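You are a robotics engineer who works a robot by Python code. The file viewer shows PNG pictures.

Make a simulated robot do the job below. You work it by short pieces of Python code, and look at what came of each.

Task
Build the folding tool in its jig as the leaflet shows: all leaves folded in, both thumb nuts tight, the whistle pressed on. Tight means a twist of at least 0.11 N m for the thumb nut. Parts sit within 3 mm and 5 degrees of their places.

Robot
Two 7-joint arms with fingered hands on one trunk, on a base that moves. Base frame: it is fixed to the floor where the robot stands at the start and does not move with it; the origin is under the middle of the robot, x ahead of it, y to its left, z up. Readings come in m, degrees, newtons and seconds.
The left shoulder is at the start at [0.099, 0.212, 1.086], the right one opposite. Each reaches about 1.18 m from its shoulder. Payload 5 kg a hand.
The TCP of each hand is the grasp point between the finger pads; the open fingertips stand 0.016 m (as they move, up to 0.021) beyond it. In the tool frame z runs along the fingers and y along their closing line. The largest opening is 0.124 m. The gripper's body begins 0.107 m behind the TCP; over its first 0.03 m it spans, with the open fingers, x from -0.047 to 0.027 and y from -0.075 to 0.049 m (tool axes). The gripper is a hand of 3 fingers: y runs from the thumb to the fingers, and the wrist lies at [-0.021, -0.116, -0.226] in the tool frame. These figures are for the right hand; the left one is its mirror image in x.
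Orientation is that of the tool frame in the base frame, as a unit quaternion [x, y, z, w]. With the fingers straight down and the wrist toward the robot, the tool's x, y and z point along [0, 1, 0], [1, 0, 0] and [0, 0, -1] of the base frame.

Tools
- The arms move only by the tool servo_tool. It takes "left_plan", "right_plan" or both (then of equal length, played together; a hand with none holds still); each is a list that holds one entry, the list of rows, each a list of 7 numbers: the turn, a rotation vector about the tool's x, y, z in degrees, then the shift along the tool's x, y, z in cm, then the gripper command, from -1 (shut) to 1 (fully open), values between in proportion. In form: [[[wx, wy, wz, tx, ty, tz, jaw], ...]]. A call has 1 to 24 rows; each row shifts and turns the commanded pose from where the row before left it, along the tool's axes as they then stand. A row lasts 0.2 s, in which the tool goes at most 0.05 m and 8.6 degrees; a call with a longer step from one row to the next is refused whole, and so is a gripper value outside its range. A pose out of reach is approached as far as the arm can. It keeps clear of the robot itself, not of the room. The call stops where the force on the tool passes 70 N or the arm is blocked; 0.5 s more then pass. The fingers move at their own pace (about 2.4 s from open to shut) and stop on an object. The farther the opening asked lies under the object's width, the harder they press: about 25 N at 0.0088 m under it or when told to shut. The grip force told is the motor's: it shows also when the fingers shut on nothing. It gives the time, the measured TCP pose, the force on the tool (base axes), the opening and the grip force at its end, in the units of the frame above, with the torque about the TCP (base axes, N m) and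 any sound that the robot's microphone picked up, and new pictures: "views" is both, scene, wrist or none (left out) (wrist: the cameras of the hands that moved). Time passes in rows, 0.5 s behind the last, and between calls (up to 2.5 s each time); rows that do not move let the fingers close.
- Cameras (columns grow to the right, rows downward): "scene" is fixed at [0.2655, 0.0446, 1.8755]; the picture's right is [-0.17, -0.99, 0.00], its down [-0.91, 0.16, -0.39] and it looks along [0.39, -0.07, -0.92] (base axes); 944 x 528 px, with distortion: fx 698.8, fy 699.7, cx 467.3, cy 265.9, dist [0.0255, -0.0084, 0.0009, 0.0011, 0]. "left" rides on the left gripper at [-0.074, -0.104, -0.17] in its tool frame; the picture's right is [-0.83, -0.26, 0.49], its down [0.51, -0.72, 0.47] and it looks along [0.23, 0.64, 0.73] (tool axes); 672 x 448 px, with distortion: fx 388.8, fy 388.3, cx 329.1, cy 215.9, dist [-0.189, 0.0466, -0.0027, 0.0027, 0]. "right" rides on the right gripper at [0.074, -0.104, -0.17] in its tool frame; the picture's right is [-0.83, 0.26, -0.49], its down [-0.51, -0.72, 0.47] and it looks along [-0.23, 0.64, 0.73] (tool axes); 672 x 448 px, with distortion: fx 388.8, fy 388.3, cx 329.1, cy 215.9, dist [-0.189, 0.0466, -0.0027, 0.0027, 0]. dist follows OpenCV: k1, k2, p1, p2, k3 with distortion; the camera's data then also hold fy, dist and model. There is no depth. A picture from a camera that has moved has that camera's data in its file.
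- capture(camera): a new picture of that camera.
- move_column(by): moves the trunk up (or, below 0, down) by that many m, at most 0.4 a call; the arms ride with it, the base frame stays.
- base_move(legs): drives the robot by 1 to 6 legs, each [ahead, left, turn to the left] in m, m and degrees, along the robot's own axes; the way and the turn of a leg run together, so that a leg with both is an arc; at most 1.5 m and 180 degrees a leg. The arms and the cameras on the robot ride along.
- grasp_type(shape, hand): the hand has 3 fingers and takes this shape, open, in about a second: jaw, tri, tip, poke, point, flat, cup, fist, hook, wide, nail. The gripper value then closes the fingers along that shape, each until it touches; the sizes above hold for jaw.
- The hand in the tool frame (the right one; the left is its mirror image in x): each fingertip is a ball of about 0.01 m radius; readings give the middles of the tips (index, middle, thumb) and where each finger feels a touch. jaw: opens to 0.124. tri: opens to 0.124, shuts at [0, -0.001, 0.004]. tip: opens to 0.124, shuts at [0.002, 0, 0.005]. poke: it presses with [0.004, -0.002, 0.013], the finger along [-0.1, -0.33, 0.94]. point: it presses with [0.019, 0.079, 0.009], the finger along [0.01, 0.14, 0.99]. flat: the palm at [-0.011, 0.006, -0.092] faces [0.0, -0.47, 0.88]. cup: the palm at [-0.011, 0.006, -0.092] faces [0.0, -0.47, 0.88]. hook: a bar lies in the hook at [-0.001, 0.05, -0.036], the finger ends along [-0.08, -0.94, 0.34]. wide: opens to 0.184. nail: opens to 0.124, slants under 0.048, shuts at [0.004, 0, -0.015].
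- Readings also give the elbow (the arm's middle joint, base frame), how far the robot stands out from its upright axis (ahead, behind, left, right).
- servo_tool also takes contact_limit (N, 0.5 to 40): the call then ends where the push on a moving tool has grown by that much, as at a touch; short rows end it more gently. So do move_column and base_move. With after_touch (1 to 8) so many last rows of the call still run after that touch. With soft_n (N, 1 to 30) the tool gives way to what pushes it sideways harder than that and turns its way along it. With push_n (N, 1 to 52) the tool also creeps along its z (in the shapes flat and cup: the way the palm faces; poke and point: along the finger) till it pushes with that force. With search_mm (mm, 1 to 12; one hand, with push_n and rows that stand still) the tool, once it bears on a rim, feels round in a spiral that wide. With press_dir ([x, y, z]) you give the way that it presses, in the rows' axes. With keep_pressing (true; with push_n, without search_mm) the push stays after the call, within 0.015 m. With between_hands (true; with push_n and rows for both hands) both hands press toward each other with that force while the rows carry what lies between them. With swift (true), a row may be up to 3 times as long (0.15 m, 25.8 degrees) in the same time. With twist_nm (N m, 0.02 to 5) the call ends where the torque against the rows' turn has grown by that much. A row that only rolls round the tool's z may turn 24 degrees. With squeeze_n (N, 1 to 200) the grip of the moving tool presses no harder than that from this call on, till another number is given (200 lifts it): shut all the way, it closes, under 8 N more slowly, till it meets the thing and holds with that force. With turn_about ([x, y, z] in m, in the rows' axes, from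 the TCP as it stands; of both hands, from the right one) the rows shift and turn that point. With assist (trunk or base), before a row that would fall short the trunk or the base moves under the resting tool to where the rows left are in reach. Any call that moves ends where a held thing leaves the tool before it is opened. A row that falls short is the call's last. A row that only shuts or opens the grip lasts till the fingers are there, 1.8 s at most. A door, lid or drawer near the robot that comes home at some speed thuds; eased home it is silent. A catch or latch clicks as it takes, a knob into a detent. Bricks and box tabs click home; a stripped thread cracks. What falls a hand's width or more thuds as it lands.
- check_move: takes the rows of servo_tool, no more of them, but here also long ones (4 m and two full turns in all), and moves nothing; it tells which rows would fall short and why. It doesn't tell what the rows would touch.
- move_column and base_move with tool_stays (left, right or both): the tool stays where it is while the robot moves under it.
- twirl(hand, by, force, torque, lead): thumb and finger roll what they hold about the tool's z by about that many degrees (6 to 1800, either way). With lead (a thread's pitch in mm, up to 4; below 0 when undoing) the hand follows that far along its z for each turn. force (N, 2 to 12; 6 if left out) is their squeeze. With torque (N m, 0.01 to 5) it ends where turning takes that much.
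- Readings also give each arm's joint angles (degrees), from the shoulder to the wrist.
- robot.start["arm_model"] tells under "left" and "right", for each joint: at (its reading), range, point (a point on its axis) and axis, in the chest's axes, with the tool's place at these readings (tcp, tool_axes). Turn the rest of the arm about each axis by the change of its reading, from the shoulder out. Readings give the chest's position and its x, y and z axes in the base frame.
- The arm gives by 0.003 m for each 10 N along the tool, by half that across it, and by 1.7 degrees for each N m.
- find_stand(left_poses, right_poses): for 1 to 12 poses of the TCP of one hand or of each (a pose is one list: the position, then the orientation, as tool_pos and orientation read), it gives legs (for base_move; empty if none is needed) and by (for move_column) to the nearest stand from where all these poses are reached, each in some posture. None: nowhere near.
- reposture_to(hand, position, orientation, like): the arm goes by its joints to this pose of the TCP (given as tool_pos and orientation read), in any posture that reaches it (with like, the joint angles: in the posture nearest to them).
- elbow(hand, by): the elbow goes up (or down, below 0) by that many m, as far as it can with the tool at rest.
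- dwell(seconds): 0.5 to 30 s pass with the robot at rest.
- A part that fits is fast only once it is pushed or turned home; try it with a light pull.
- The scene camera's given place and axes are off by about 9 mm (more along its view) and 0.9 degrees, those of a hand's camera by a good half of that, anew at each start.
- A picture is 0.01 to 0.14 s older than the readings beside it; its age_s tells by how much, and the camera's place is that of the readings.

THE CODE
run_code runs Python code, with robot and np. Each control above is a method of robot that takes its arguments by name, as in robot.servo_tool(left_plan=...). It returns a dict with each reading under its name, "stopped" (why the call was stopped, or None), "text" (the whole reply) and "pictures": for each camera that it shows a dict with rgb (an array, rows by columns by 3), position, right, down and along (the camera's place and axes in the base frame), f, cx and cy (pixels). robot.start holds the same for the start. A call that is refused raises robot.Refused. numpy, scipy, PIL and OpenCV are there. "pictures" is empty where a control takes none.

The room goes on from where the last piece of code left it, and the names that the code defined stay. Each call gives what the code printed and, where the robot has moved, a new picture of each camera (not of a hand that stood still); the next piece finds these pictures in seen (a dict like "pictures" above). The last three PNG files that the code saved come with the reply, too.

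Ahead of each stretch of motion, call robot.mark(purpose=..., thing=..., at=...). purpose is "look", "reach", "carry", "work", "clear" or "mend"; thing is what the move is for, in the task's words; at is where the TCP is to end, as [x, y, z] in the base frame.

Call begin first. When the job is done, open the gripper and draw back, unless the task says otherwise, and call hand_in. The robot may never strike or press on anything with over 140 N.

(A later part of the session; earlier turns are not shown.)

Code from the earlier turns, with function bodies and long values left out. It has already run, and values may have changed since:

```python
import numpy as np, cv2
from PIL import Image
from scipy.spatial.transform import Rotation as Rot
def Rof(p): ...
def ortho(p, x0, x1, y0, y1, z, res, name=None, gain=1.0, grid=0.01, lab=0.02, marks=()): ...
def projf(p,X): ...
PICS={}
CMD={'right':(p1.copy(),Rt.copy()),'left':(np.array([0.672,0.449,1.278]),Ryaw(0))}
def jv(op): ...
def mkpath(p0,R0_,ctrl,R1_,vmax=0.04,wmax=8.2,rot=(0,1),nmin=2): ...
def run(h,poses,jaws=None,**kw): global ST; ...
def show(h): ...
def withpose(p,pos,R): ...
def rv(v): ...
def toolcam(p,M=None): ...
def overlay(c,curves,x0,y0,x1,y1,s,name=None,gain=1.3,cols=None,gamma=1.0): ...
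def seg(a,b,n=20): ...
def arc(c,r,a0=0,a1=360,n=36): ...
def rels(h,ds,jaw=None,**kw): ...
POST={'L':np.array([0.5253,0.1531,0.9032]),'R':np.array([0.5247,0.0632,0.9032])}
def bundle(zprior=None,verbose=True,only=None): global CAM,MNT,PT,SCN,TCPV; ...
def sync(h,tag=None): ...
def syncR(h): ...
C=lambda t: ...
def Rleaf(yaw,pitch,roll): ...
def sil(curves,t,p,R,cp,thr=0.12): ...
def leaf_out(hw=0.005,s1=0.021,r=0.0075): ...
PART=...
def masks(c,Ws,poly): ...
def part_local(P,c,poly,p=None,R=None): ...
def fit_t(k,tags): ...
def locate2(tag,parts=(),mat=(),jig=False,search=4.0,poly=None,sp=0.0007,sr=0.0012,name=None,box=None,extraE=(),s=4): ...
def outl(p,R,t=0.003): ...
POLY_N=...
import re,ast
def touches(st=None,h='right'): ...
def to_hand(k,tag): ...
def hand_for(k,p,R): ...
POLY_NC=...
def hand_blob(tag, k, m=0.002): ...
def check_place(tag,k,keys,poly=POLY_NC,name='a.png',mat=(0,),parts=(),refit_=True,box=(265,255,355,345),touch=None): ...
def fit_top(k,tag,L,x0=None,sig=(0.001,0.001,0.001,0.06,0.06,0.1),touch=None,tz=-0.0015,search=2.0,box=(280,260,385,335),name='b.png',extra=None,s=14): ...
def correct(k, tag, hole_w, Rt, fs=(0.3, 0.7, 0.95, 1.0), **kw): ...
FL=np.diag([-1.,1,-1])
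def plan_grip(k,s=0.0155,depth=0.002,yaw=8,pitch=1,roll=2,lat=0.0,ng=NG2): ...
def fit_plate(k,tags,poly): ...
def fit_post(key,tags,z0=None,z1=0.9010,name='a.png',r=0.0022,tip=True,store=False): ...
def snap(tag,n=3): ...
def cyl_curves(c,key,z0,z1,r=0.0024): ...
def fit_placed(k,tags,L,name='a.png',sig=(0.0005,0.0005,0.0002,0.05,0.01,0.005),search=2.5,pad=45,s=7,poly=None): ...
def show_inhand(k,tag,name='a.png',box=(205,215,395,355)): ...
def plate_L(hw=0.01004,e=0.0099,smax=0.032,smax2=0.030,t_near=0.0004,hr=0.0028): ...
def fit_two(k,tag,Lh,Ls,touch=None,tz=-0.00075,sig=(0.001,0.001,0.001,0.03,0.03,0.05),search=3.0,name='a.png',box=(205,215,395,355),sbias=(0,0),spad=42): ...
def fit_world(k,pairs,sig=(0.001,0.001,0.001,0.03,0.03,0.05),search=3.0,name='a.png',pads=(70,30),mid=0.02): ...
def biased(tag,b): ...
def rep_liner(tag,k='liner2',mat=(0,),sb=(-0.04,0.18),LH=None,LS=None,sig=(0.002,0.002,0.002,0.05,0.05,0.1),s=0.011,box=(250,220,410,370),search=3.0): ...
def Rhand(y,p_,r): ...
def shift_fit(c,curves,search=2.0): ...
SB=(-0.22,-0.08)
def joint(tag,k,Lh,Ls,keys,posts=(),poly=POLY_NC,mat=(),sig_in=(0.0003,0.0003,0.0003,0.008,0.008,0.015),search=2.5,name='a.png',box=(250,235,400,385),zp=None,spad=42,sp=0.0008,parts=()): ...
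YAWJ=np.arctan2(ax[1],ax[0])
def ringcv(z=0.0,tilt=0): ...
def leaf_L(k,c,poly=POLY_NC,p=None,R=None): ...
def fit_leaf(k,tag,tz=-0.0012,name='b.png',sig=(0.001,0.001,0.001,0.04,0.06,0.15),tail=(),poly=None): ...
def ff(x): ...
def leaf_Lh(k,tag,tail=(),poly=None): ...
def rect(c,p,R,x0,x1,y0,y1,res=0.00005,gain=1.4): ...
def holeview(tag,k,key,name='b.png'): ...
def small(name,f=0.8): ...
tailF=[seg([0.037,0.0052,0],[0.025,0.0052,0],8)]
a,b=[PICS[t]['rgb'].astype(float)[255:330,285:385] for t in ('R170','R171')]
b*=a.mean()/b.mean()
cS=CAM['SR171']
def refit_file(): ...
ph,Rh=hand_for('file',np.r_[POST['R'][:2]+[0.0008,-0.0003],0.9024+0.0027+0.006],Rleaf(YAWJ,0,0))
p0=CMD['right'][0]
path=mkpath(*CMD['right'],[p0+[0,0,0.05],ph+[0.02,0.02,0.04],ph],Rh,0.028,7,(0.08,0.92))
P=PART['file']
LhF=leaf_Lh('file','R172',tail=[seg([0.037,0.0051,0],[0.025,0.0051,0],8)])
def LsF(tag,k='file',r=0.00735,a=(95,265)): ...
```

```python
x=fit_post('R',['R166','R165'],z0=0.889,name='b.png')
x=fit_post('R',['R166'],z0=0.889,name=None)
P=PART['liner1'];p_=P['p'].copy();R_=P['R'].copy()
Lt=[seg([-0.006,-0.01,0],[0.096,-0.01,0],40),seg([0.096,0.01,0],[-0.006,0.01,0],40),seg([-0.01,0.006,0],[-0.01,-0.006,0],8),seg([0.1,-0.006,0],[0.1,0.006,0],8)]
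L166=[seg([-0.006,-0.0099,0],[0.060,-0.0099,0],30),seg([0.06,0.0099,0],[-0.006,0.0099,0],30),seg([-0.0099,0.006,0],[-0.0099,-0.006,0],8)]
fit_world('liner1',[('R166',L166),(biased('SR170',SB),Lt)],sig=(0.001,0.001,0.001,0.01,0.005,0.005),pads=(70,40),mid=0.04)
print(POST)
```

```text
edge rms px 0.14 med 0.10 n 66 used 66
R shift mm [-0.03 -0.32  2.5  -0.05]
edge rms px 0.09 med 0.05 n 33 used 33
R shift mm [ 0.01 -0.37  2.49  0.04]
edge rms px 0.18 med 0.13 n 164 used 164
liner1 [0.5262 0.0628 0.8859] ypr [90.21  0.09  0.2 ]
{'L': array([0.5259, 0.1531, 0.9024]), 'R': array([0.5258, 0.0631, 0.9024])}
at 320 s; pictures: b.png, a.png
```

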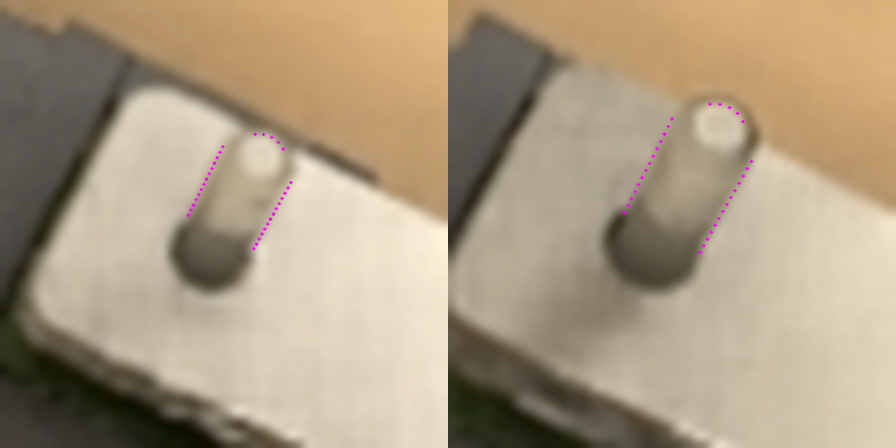

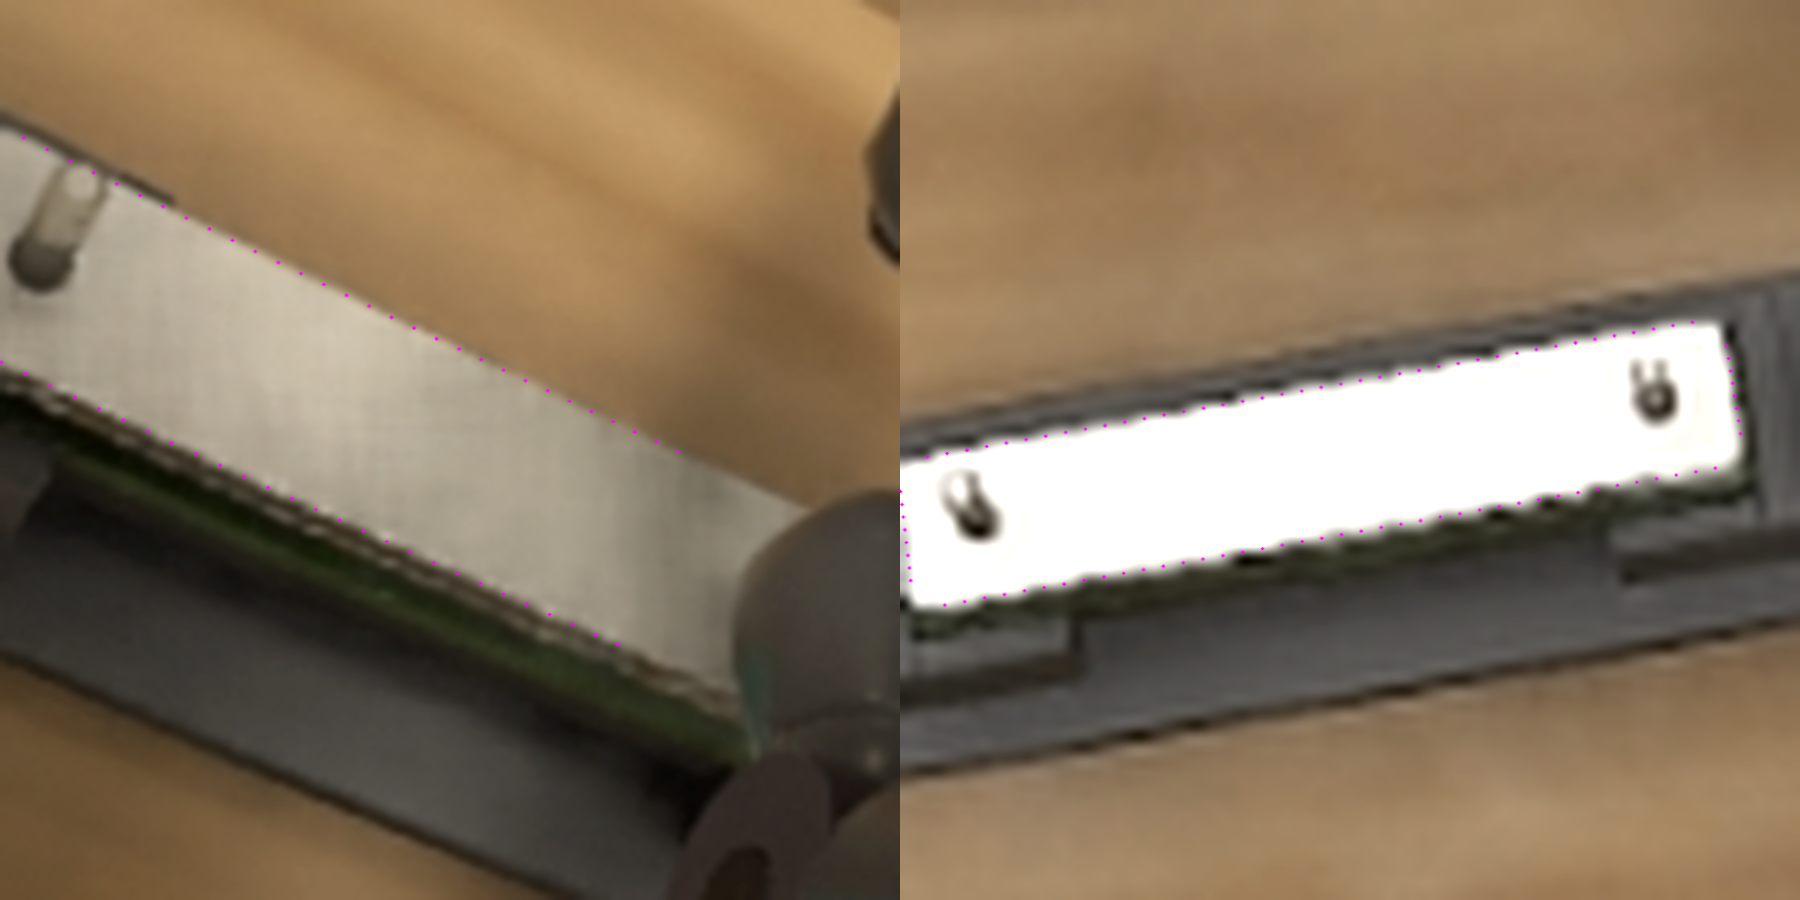

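```python
POST['R']=POST['R']+[0,-0.00035,0];POST['L']=POST['L']+[0,-0.00035,0]
PART['liner1']['p']=np.array([0.5261,0.0628,0.886]);PART['liner1']['R']=Rleaf(np.radians(90.15),0,0);STACKZ=0.886
d=joint('R172','file',LhF,None,'R',parts=('liner1',),box=(230,235,380,385),spad=25,name=None)
P=PART['file']
tgt=np.r_[POST['R'][:2]-0.12*d[0][:2],0.9024+0.0027+0.0018]
correct('file','R172',tgt,Rleaf(YAWJ,0,0),fs=(0.2,0.55,0.85,1.0),contact_limit=2,views='none');show('right')
snap('R173')
d=joint('R173','file',LhF,None,'R',parts=('liner1',),box=(230,235,380,385),spad=25);small('a.png')
holeview('R173','file','R')
```

```text
edge rms px 0.21 med 0.12 n 107 used 90
R172 tcp [0.524  0.0831 0.9042] d [-1.45  0.89  0.1   0.01  0.03  0.01]
edge rms px 0.19 med 0.12 n 175 used 147
tcp [0.524  0.0831 0.9043] -read [-1.43  0.88  0.16] in hand [ 0.0193 -0.0032 -0.0074] [ 6.02 -2.08  6.22]
part [0.5243 0.0638 0.9123] [90.58 -0.39 -0.79]
R post - hole bottom mm [ 1.44 -1.03 -7.22]
t 320.6 right [0.5275 0.0811 0.8975] -cmd mm [ 2.1 -1.  -1.2] ypr [173.92   6.74   1.59] F [-0.2, -0.2, 0.6] T [-0.01, 0.02, -0.04] open 0.0035 grip 4.9
   q [120.1, 27.5, -93.5, 93.5, 117.1, -96.5, -106.6] elbow [0.4074, -0.2879, 1.1665] tips [[0.0062, 0.0122, -0.0144], [-0.012, -0.004, -0.0688], [0.0032, -0.014, -0.0164]]
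    ['right_touch: [[0.0003, 0.0048, -0.006], -, [-0.0001, -0.0064, -0.0054]]', "right joints allow a turn about the tool's z of: [250.0, -80.0]"]
edge rms px 0.23 med 0.14 n 99 used 89
R173 tcp [0.5257 0.0816 0.8974] d [-1.77  0.49 -0.09  0.    0.05 -0.01]
edge rms px 0.23 med 0.14 n 167 used 149
tcp [0.5258 0.0816 0.8974] -read [-1.74  0.49 -0.06] in hand [ 0.0193 -0.0031 -0.0074] [ 5.99 -1.96  5.42]
part [0.5259 0.0624 0.9057] [89.89  0.33 -1.05]
R post - hole bottom mm [-0.11  0.4  -0.58]
at 321 s; pictures: scene, right, a.png, b.png
```

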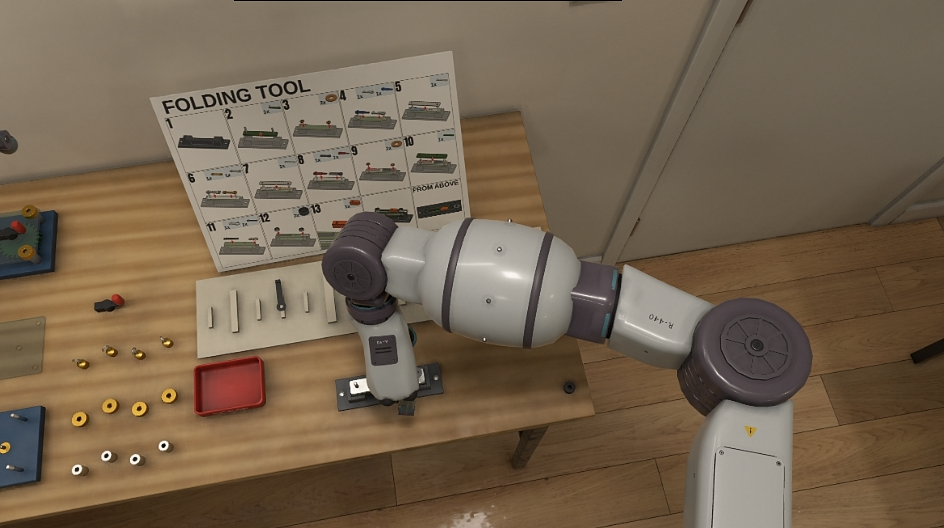

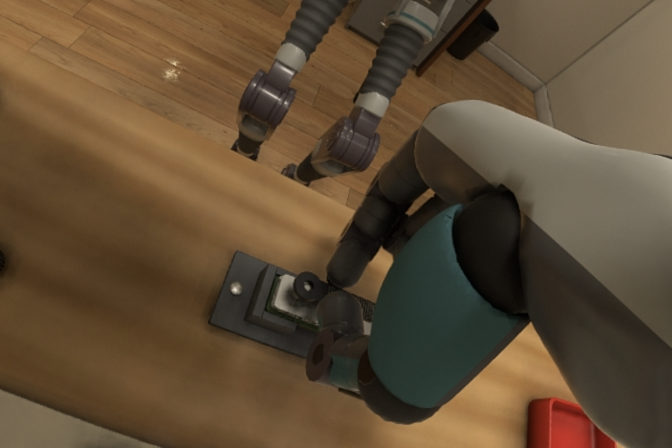

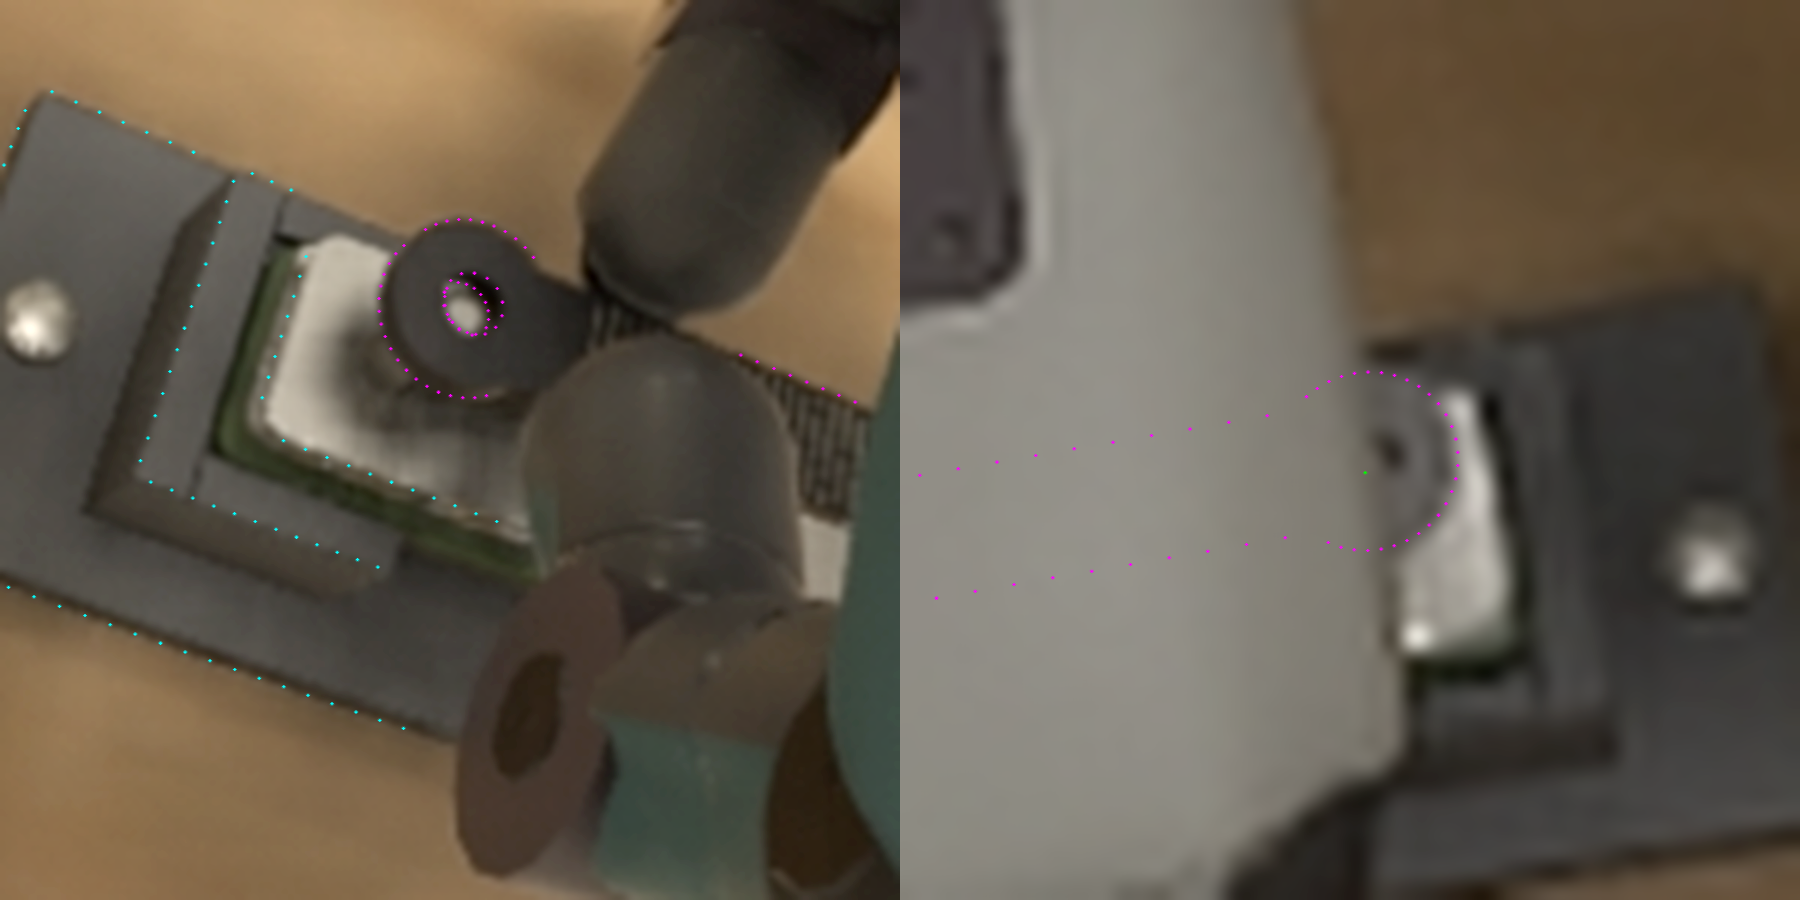

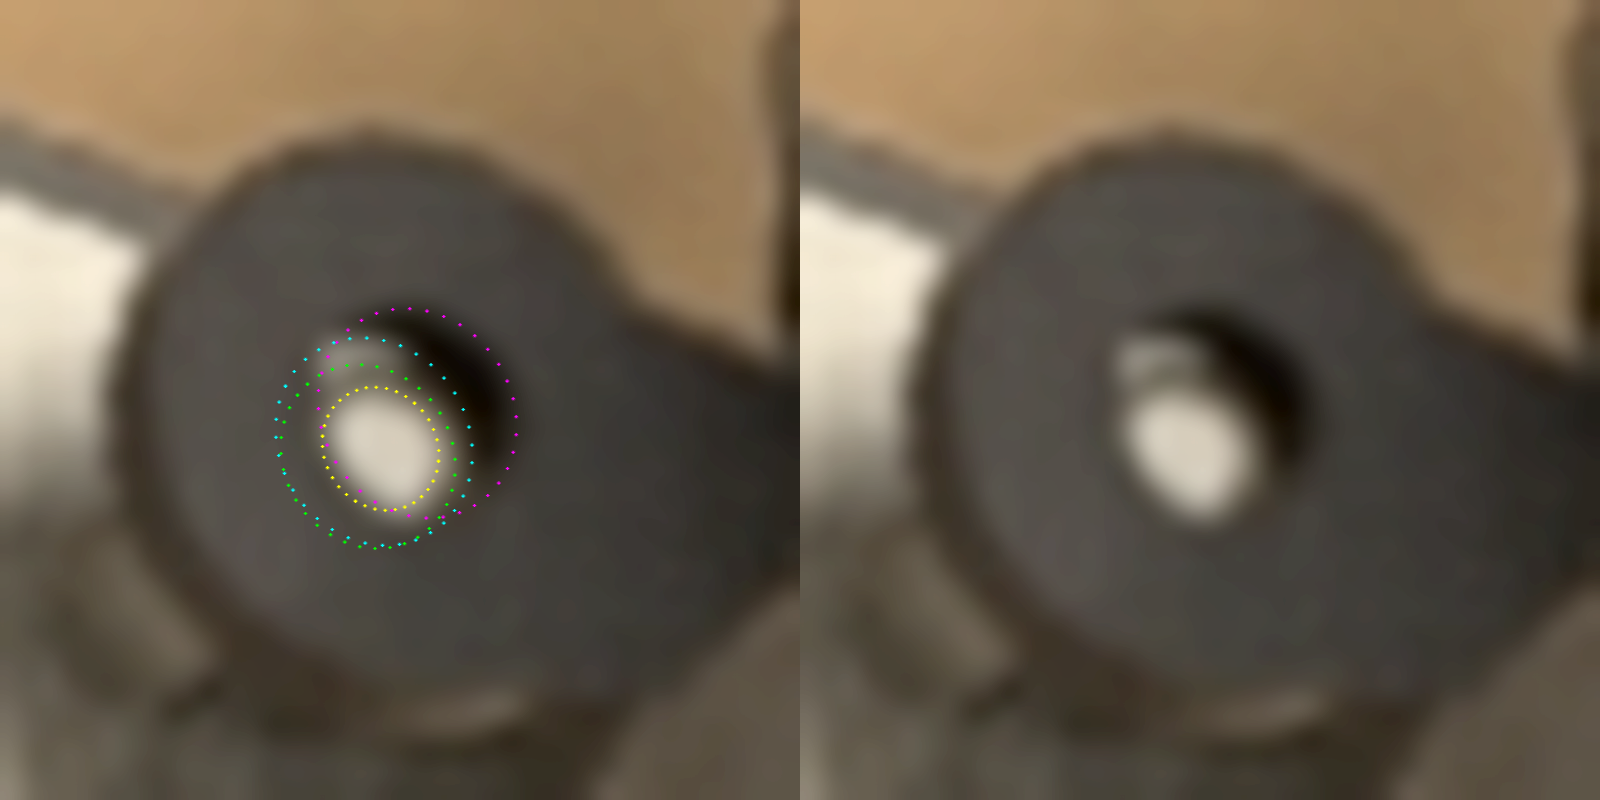

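```python
sync('right');syncR('right')
dx,dy=0.0,0.0004
rels('right',[(dx,dy*0.7,-0.0004),(dx,dy,-0.0012),(dx,dy,-0.0022),(dx,dy,-0.0034),(dx,dy,-0.0047),(dx,dy,-0.006)],contact_limit=2,views='none');show('right')
snap('R174')
LhFn=[X for X in LhF if np.linalg.norm(X[:,:2],axis=1).min()>0.005]
d=joint('R174','file',LhFn,None,'R',parts=(),box=(230,235,380,385),spad=25,sig_in=(0.0005,0.0005,0.0005,0.02,0.02,0.03));small('a.png')
holeview('R174','file','R')
```

```text
t 322.2 right [0.5278 0.0822 0.8915] -cmd mm [0.3 0.7 0. ] ypr [173.92   6.74   1.59] F [0.2, -1.1, 0.0] T [0.02, 0.03, 0.01] open 0.0035 grip 5.4
   q [119.6, 27.4, -93.6, 93.4, 116.7, -96.3, -106.7] elbow [0.4081, -0.2858, 1.1626] tips [[0.0062, 0.0122, -0.0144], [-0.012, -0.004, -0.0688], [0.0032, -0.014, -0.0164]]
    ['right_touch: [[0.0001, 0.0051, -0.0053], -, [-0.0016, -0.0055, -0.0057]]', "right joints allow a turn about the tool's z of: [250.0, -80.0]"]
edge rms px 0.11 med 0.08 n 80 used 75
R174 tcp [0.5259 0.0827 0.8921] d [-1.86  0.51  0.63 -0.01  0.01 -0.  ]
edge rms px 0.12 med 0.08 n 118 used 109
tcp [0.526  0.0827 0.8922] -read [-1.85  0.5   0.7 ] in hand [ 0.0193 -0.0031 -0.0074] [ 6.06 -1.97  4.93]
part [0.5261 0.0635 0.9004] [89.98  0.33 -1.6 ]
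R post - hole bottom mm [-0.34 -0.69  4.67]
at 322 s; pictures: scene, right, a.png, b.png
```

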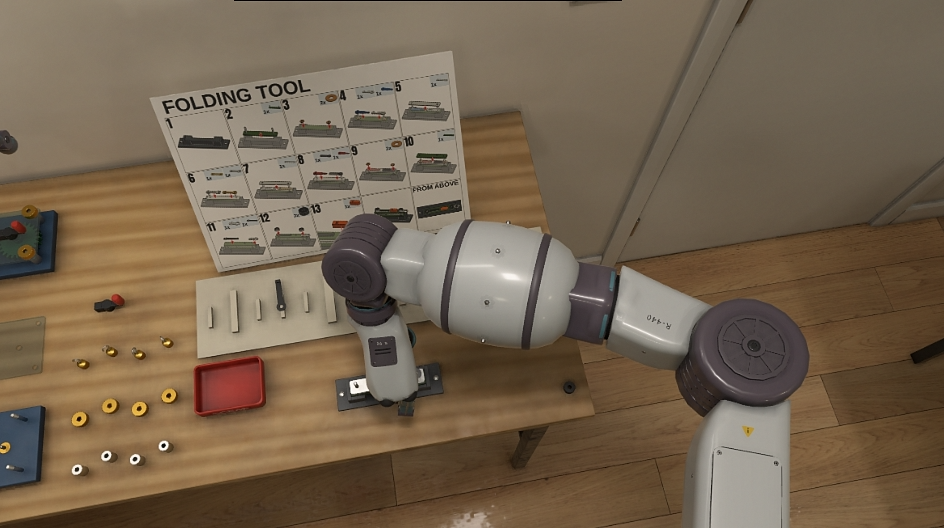

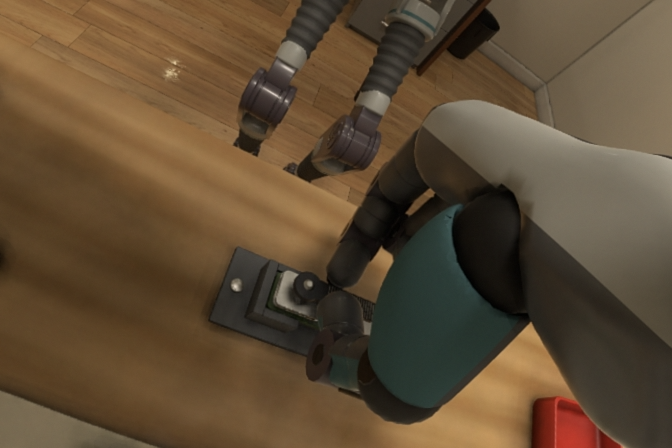

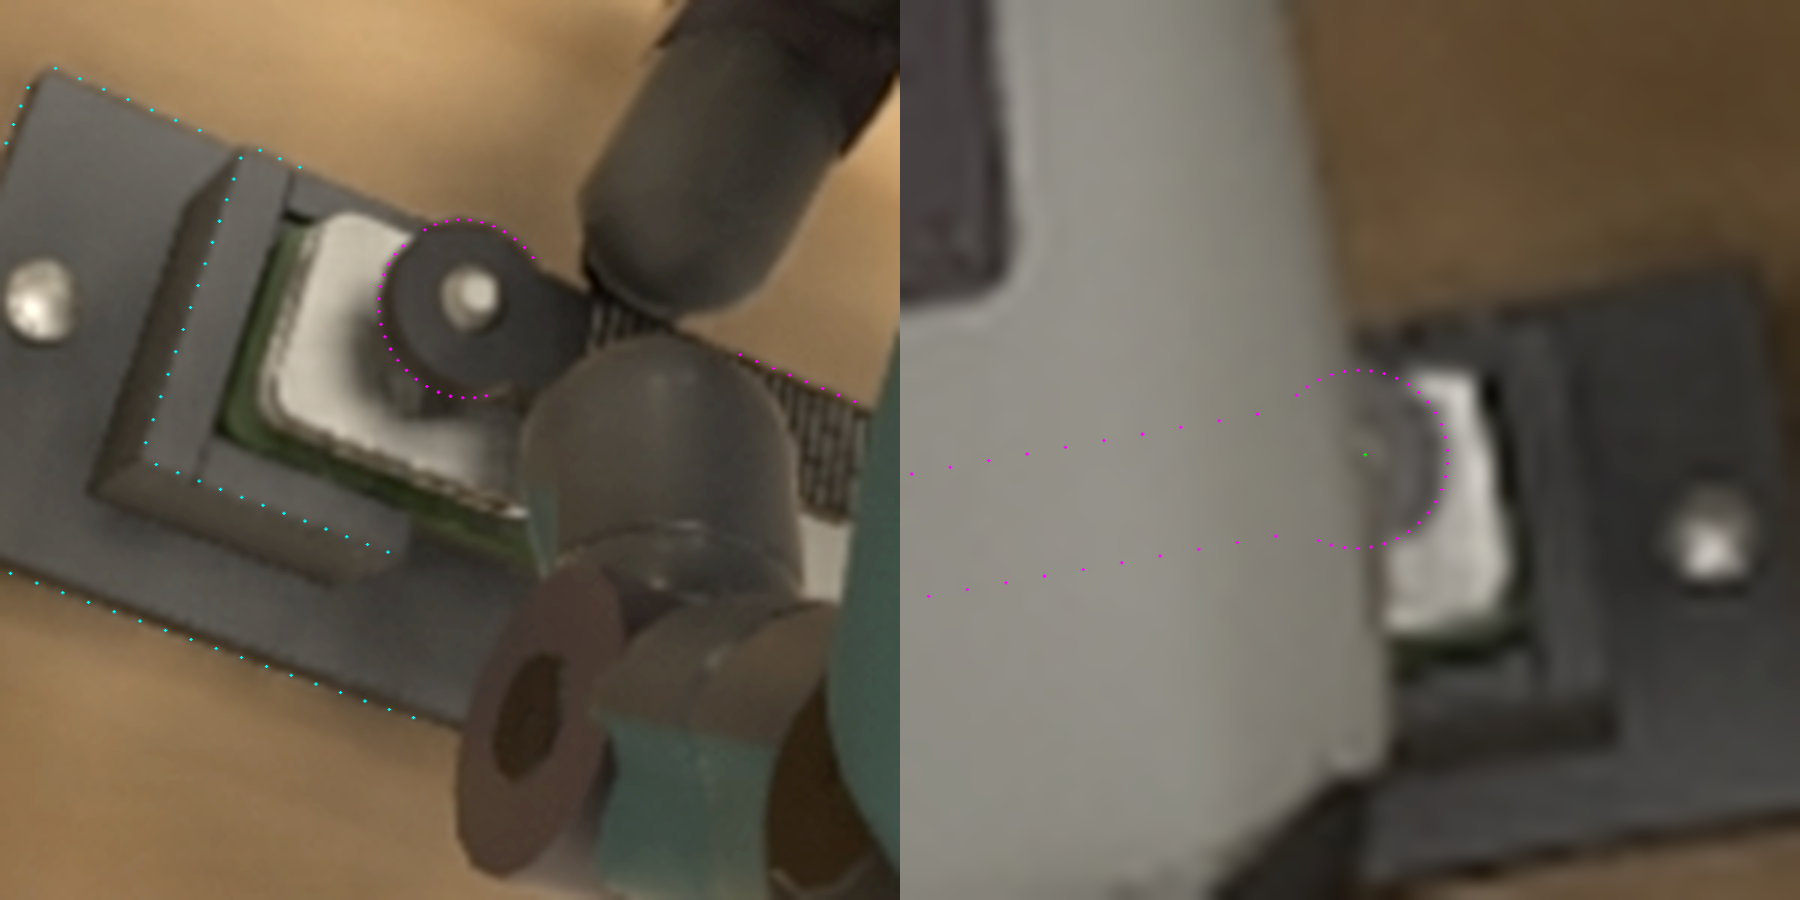

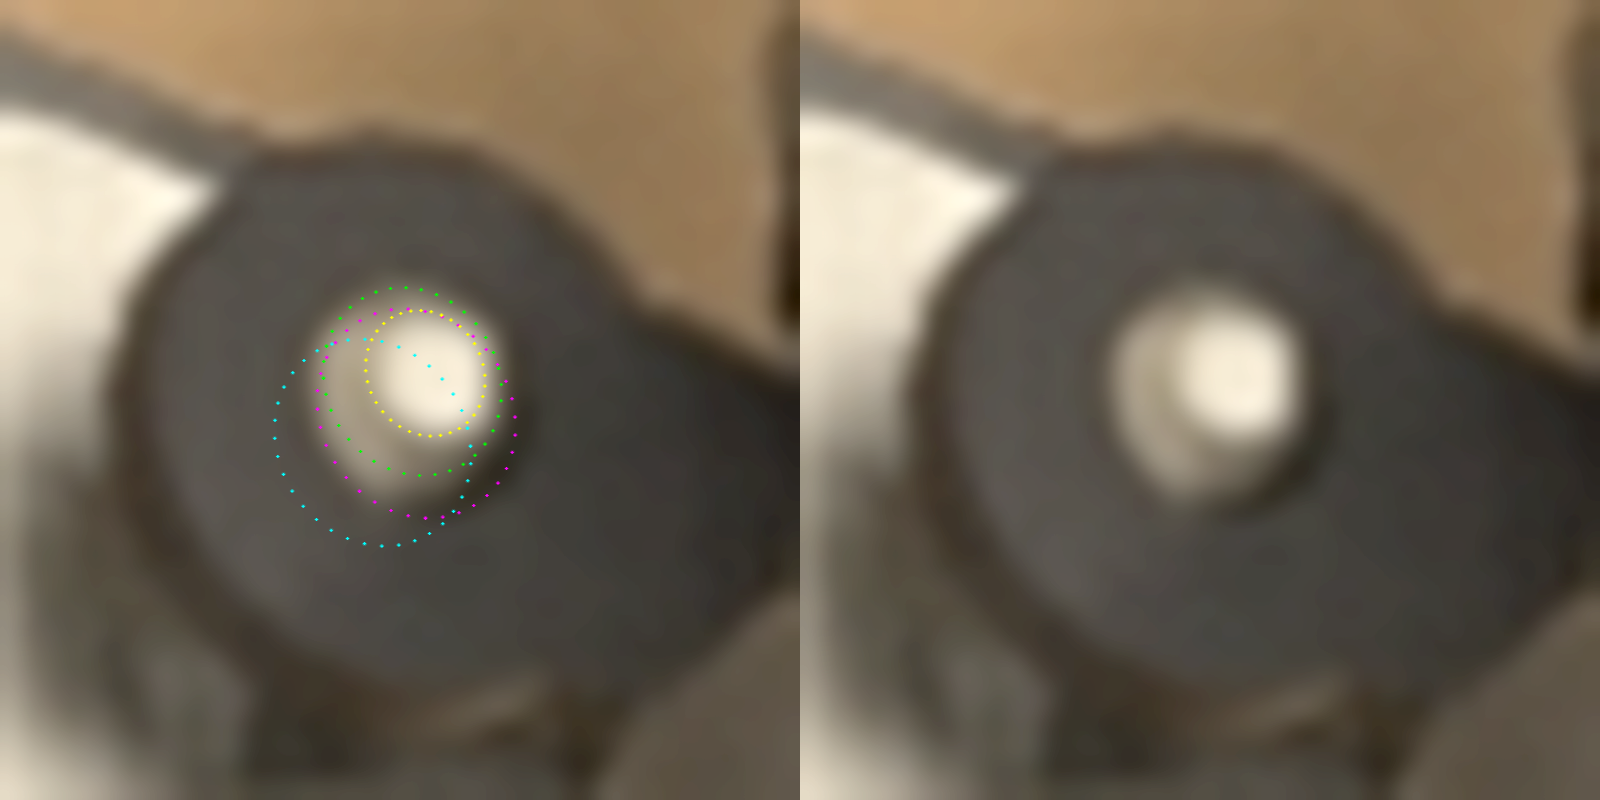

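```python
P=PART['file'];tp,tR=TCPV['R174'];Rw=tR@P['tR']
Rt=Rleaf(YAWJ,np.radians(0.8),np.radians(-0.8))
tgt=np.r_[POST['R'][:2]+[0.0,0.0002],STACKZ+0.0027-0.0003]
h0=tp+tR@P['tp'];w=Rot.from_matrix(Rt@Rw.T).as_rotvec();CMD['right']=(tp.copy(),tR.copy());poses=[CMD['right']]
for f in (0.06,0.16,0.29,0.43,0.57,0.70,0.81,0.9,0.96,1.0):
    g=min(1,f*3);R=rv(w*g)@tR;poses.append((h0+(tgt-h0)*[g,g,f]-R@P['tp'],R))
run('right',poses,contact_limit=3,views='none');show('right')
snap('R175')
d=joint('R175','file',LhFn,None,'R',parts=(),box=(230,235,380,385),spad=25,sig_in=(0.0005,0.0005,0.0005,0.02,0.02,0.03));small('a.png')
```

```text
!! stopped in row 10 (right hand): the force on the tool changed by as much as was asked; the commanded pose now lies on the row's line, as far along as the tool got []
t 325.0 right [0.5264 0.0809 0.8803] -cmd mm [ 0.8 -1.4 -0.3] ypr [173.79   5.56   0.84] F [0.1, 1.1, 0.3] T [-0.02, 0.03, -0.01] open 0.0036 grip 4.7
   q [118.4, 27.7, -93.3, 92.9, 116.7, -96.1, -107.7] elbow [0.4069, -0.2892, 1.1517] tips [[0.0063, 0.0113, -0.0148], [-0.012, -0.004, -0.0688], [0.0032, -0.014, -0.0164]]
    ['right_touch: [[0.0014, 0.0053, -0.0063], -, [0.0001, -0.0074, -0.0058]]', "right joints allow a turn about the tool's z of: [250.0, -80.0]", "stopped in row 10 (right hand): the force on the tool changed by as much as was asked; the commanded pose now lies on the row's line, as far along as the tool got"]
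edge rms px 0.13 med 0.10 n 79 used 76
R175 tcp [0.5249 0.0816 0.8814] d [-1.46  0.69  1.06 -0.02 -0.01  0.02]
edge rms px 0.14 med 0.10 n 117 used 110
tcp [0.525  0.0816 0.8814] -read [-1.45  0.68  1.14] in hand [ 0.0194 -0.0028 -0.0076] [ 4.81 -1.02  4.5 ]
part [0.5249 0.0622 0.8895] [88.63  0.31 -0.99]
R post - hole bottom mm [ 0.88  0.61 15.56]
at 325 s; pictures: scene, right, a.png
```

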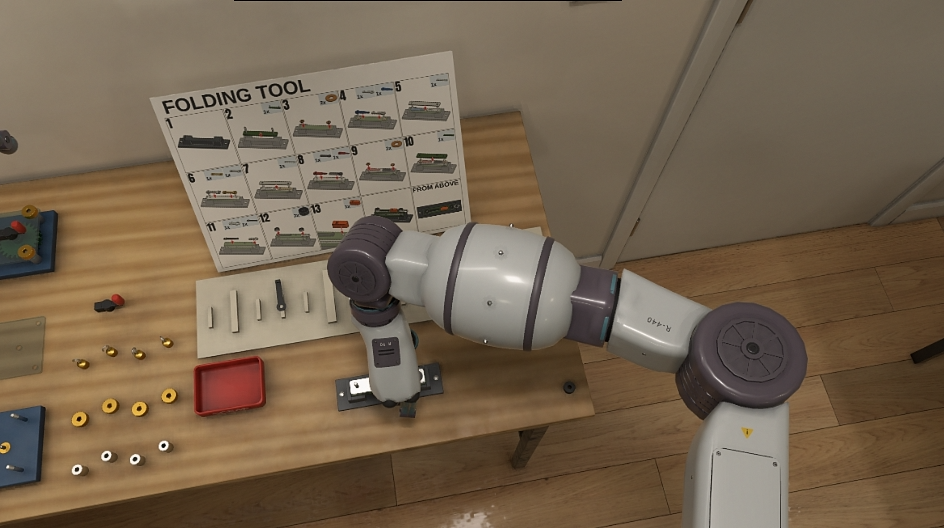

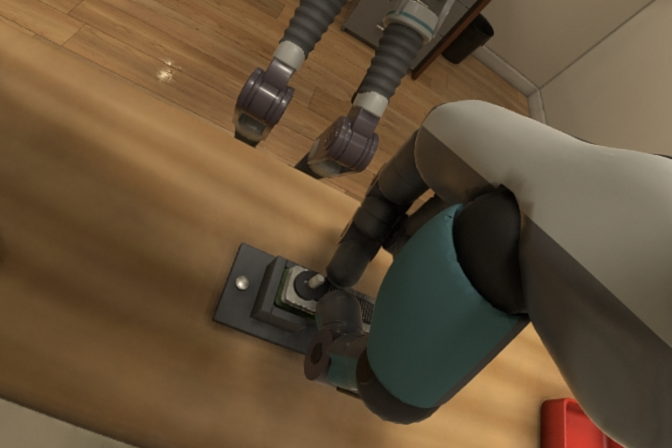

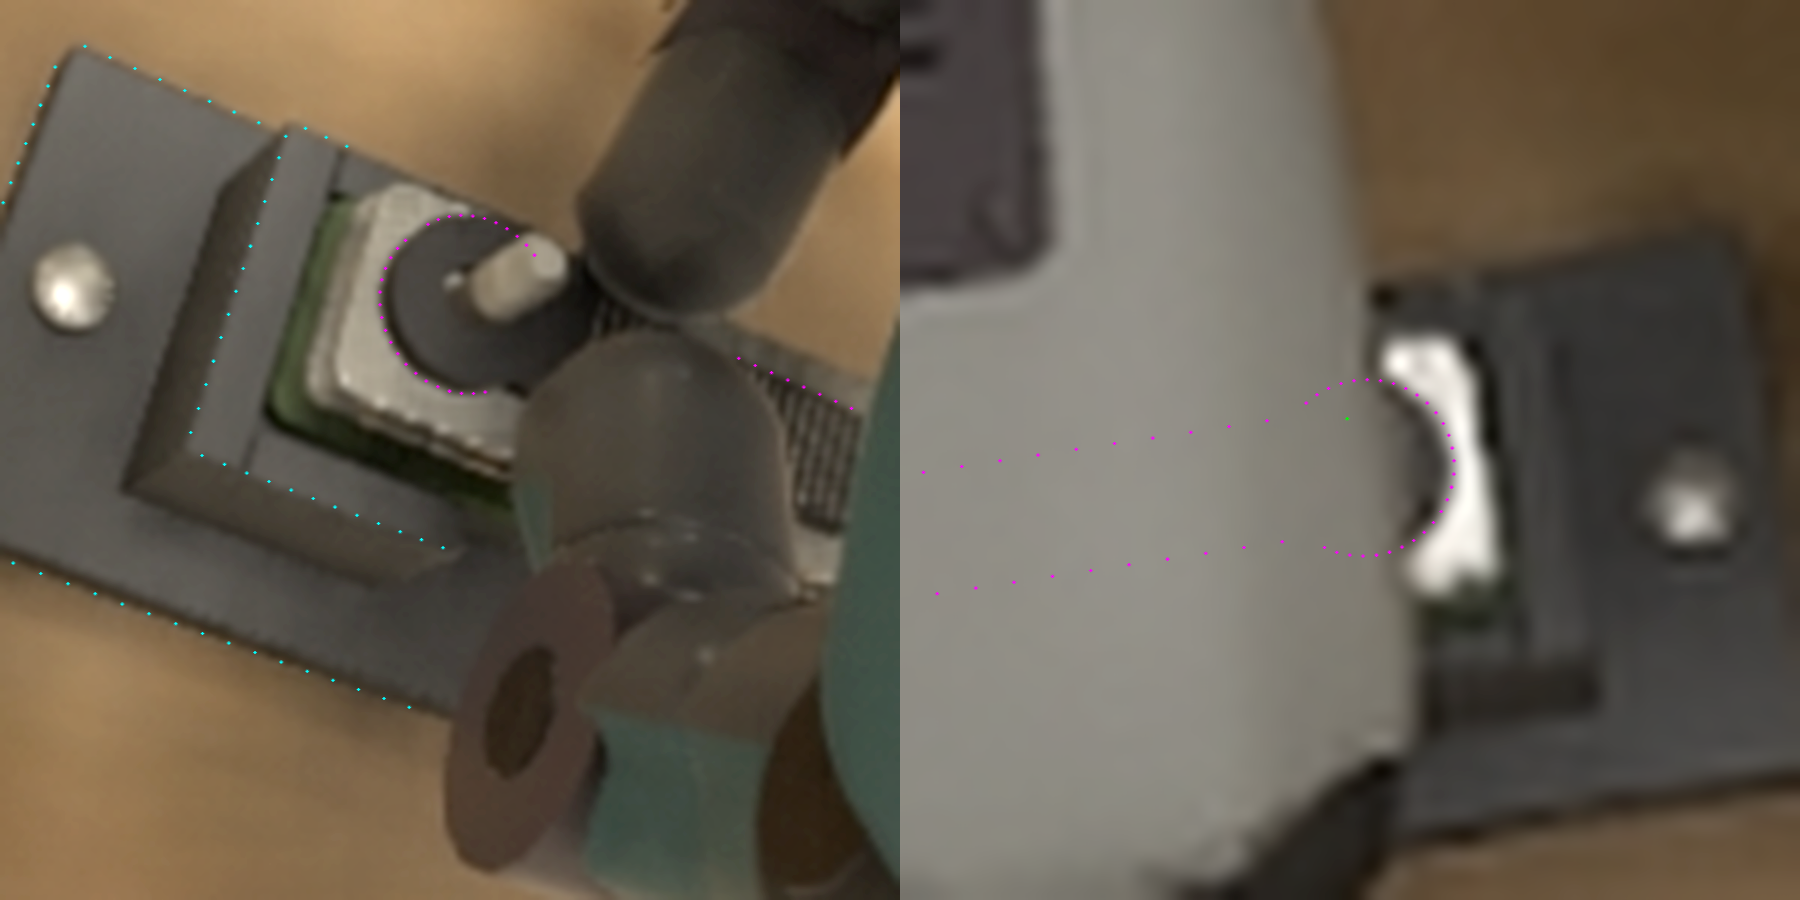

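```python
sync('right');syncR('right')
robot.mark(purpose='clear',thing='file leaf',at=[float(v) for v in CMD['right'][0]+[0,0,0.036]])
rels('right',[(0,0,0)],jv(0.011),views='none')
rels('right',[(0,0,z) for z in (0.004,0.014,0.026,0.036)],views='none');show('right')
snap('R176')
tp,tR,E=locate2('R176',(),mat=(),jig=True,poly=POLY_N,search=4.5)
P=PART['file'];P['p']=np.r_[POST['R'][:2],STACKZ+0.003];P['R']=Rleaf(YAWJ,0,0)
Image.fromarray(np.vstack([rect(CAM[t],P['p'],P['R'],-0.014,0.06,-0.014,0.014,res=0.00006) for t in ('R176',)]+[rect(biased('SR176',SB),P['p'],P['R'],-0.014,0.06,-0.014,0.014,res=0.00006,gain=1)])).save('a.png')
```

```text
t 327.7 right [0.5262 0.081  0.9177] -cmd mm [-0.2  0.1  1.4] ypr [173.69   5.71   0.5 ] F [0.4, 0.1, -0.3] T [0.03, -0.02, -0.02] open 0.0123 grip 0.0
   q [120.0, 27.9, -91.2, 93.3, 118.4, -98.4, -106.3] elbow [0.4044, -0.2911, 1.166] tips [[0.0045, 0.0158, -0.0143], [-0.0122, -0.004, -0.0574], [0.0027, -0.0171, -0.0163]]
    ["right joints allow a turn about the tool's z of: [250.0, -80.0]"]
edge rms px 0.14 med 0.11 n 85 used 81
R176 tcp [0.5253 0.0814 0.9177] d [-0.87  0.39  0.03 -0.01  0.01  0.05]
at 328 s; pictures: scene, right, a.png
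```

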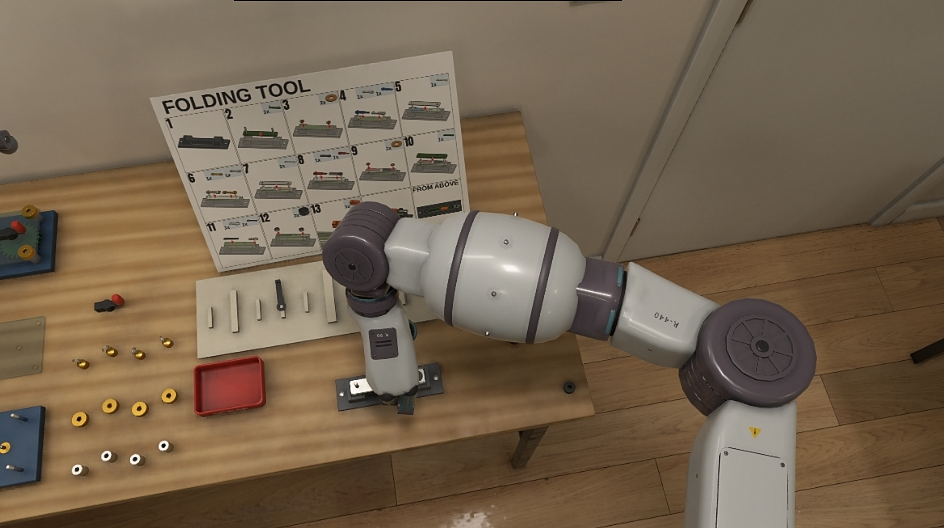

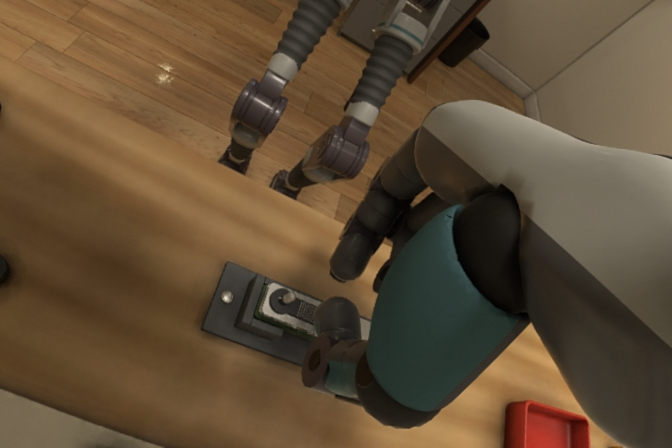

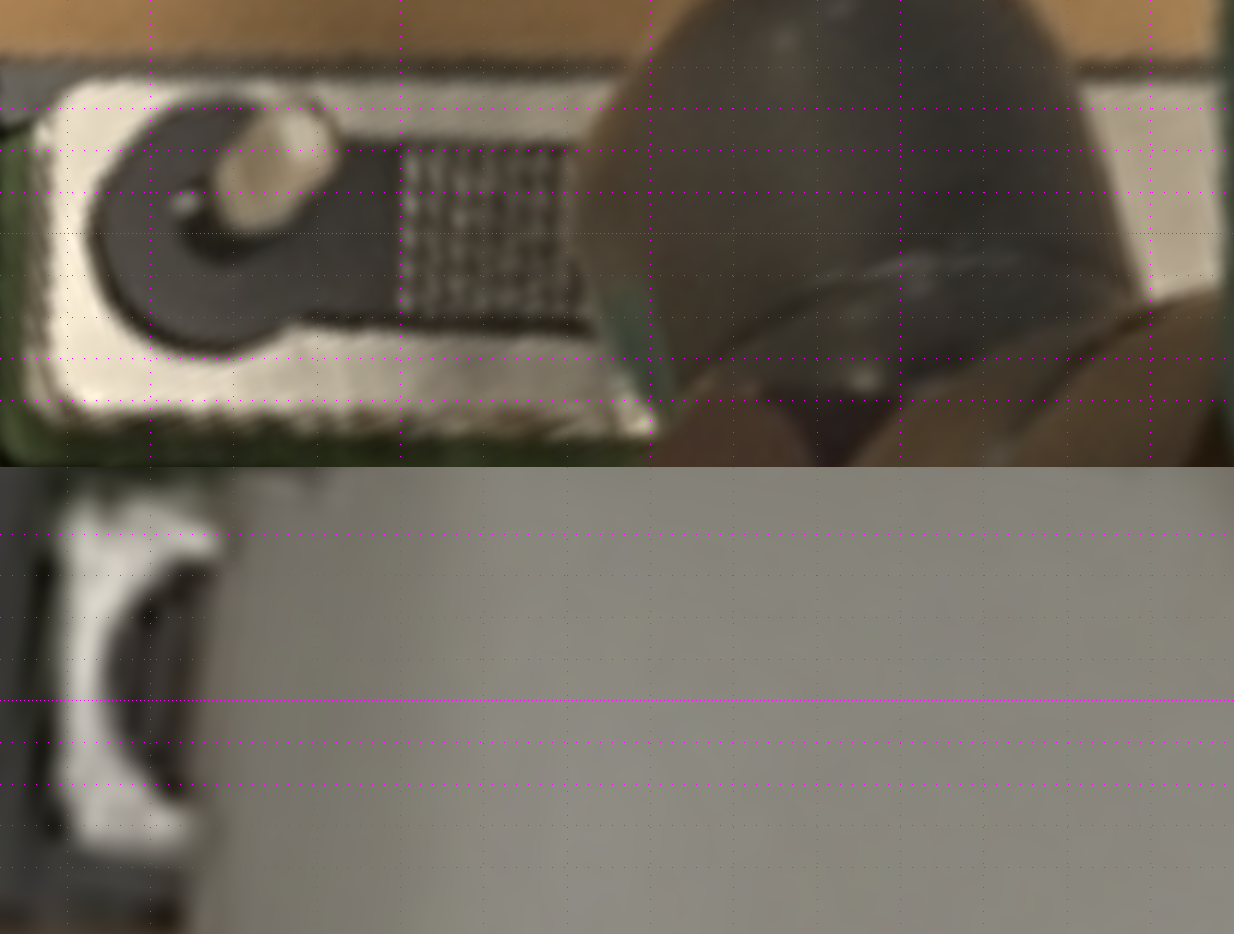

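```python
tag='R167';tp,tR=TCPV[tag];cS=CAM['S'+tag];cSt=withpose(cS,tR.T@(cS['position']-tp),tR.T@Rof(cS));cH=toolcam(PICS[tag])
u,v=projf(cSt,[0,0.04,-0.02])[0];print(u,v)
i1=overlay(cSt,[np.array([[0.0047,0.0158,-0.0147]]),seg([0,0,-0.015],[0,0.08,-0.015],9)],255,265,315,325,15,gain=1.8,gamma=0.7)
i2=overlay(cH,[np.array([[0.0047,0.0158,-0.0147]]),seg([0,0,-0.015],[0,0.08,-0.015],9)],300,120,480,300,5,gain=1.8,gamma=0.7)
Image.fromarray(np.hstack([i1,i2])).save('a.png')
ortho(CAM['SR153'],0.62,0.755,-0.13,0.05,0.864,0.00015,'b.png',gain=1.2,grid=0.005,lab=0.02)
print([t for t in PICS if t[0]=='R' and int(re.sub(r'\D','',t) or 0)>=130])
```

```text
276.01417178526754 294.37811363591027
['R130', 'R131', 'R132', 'R133', 'R134', 'R135', 'R136', 'R137', 'R138', 'R139', 'R140', 'R141', 'R142', 'R143', 'R144', 'R145', 'R146', 'R147', 'R148', 'R149', 'R150', 'R151', 'R152', 'R153', 'R154', 'R155', 'R156', 'R157', 'R158', 'R159', 'R160', 'R161', 'R162', 'R163', 'R164', 'R165', 'R166', 'R167', 'R168', 'R169', 'R170', 'R171', 'R172', 'R173', 'R174', 'R175', 'R176']
at 328 s; pictures: a.png, b.png
```

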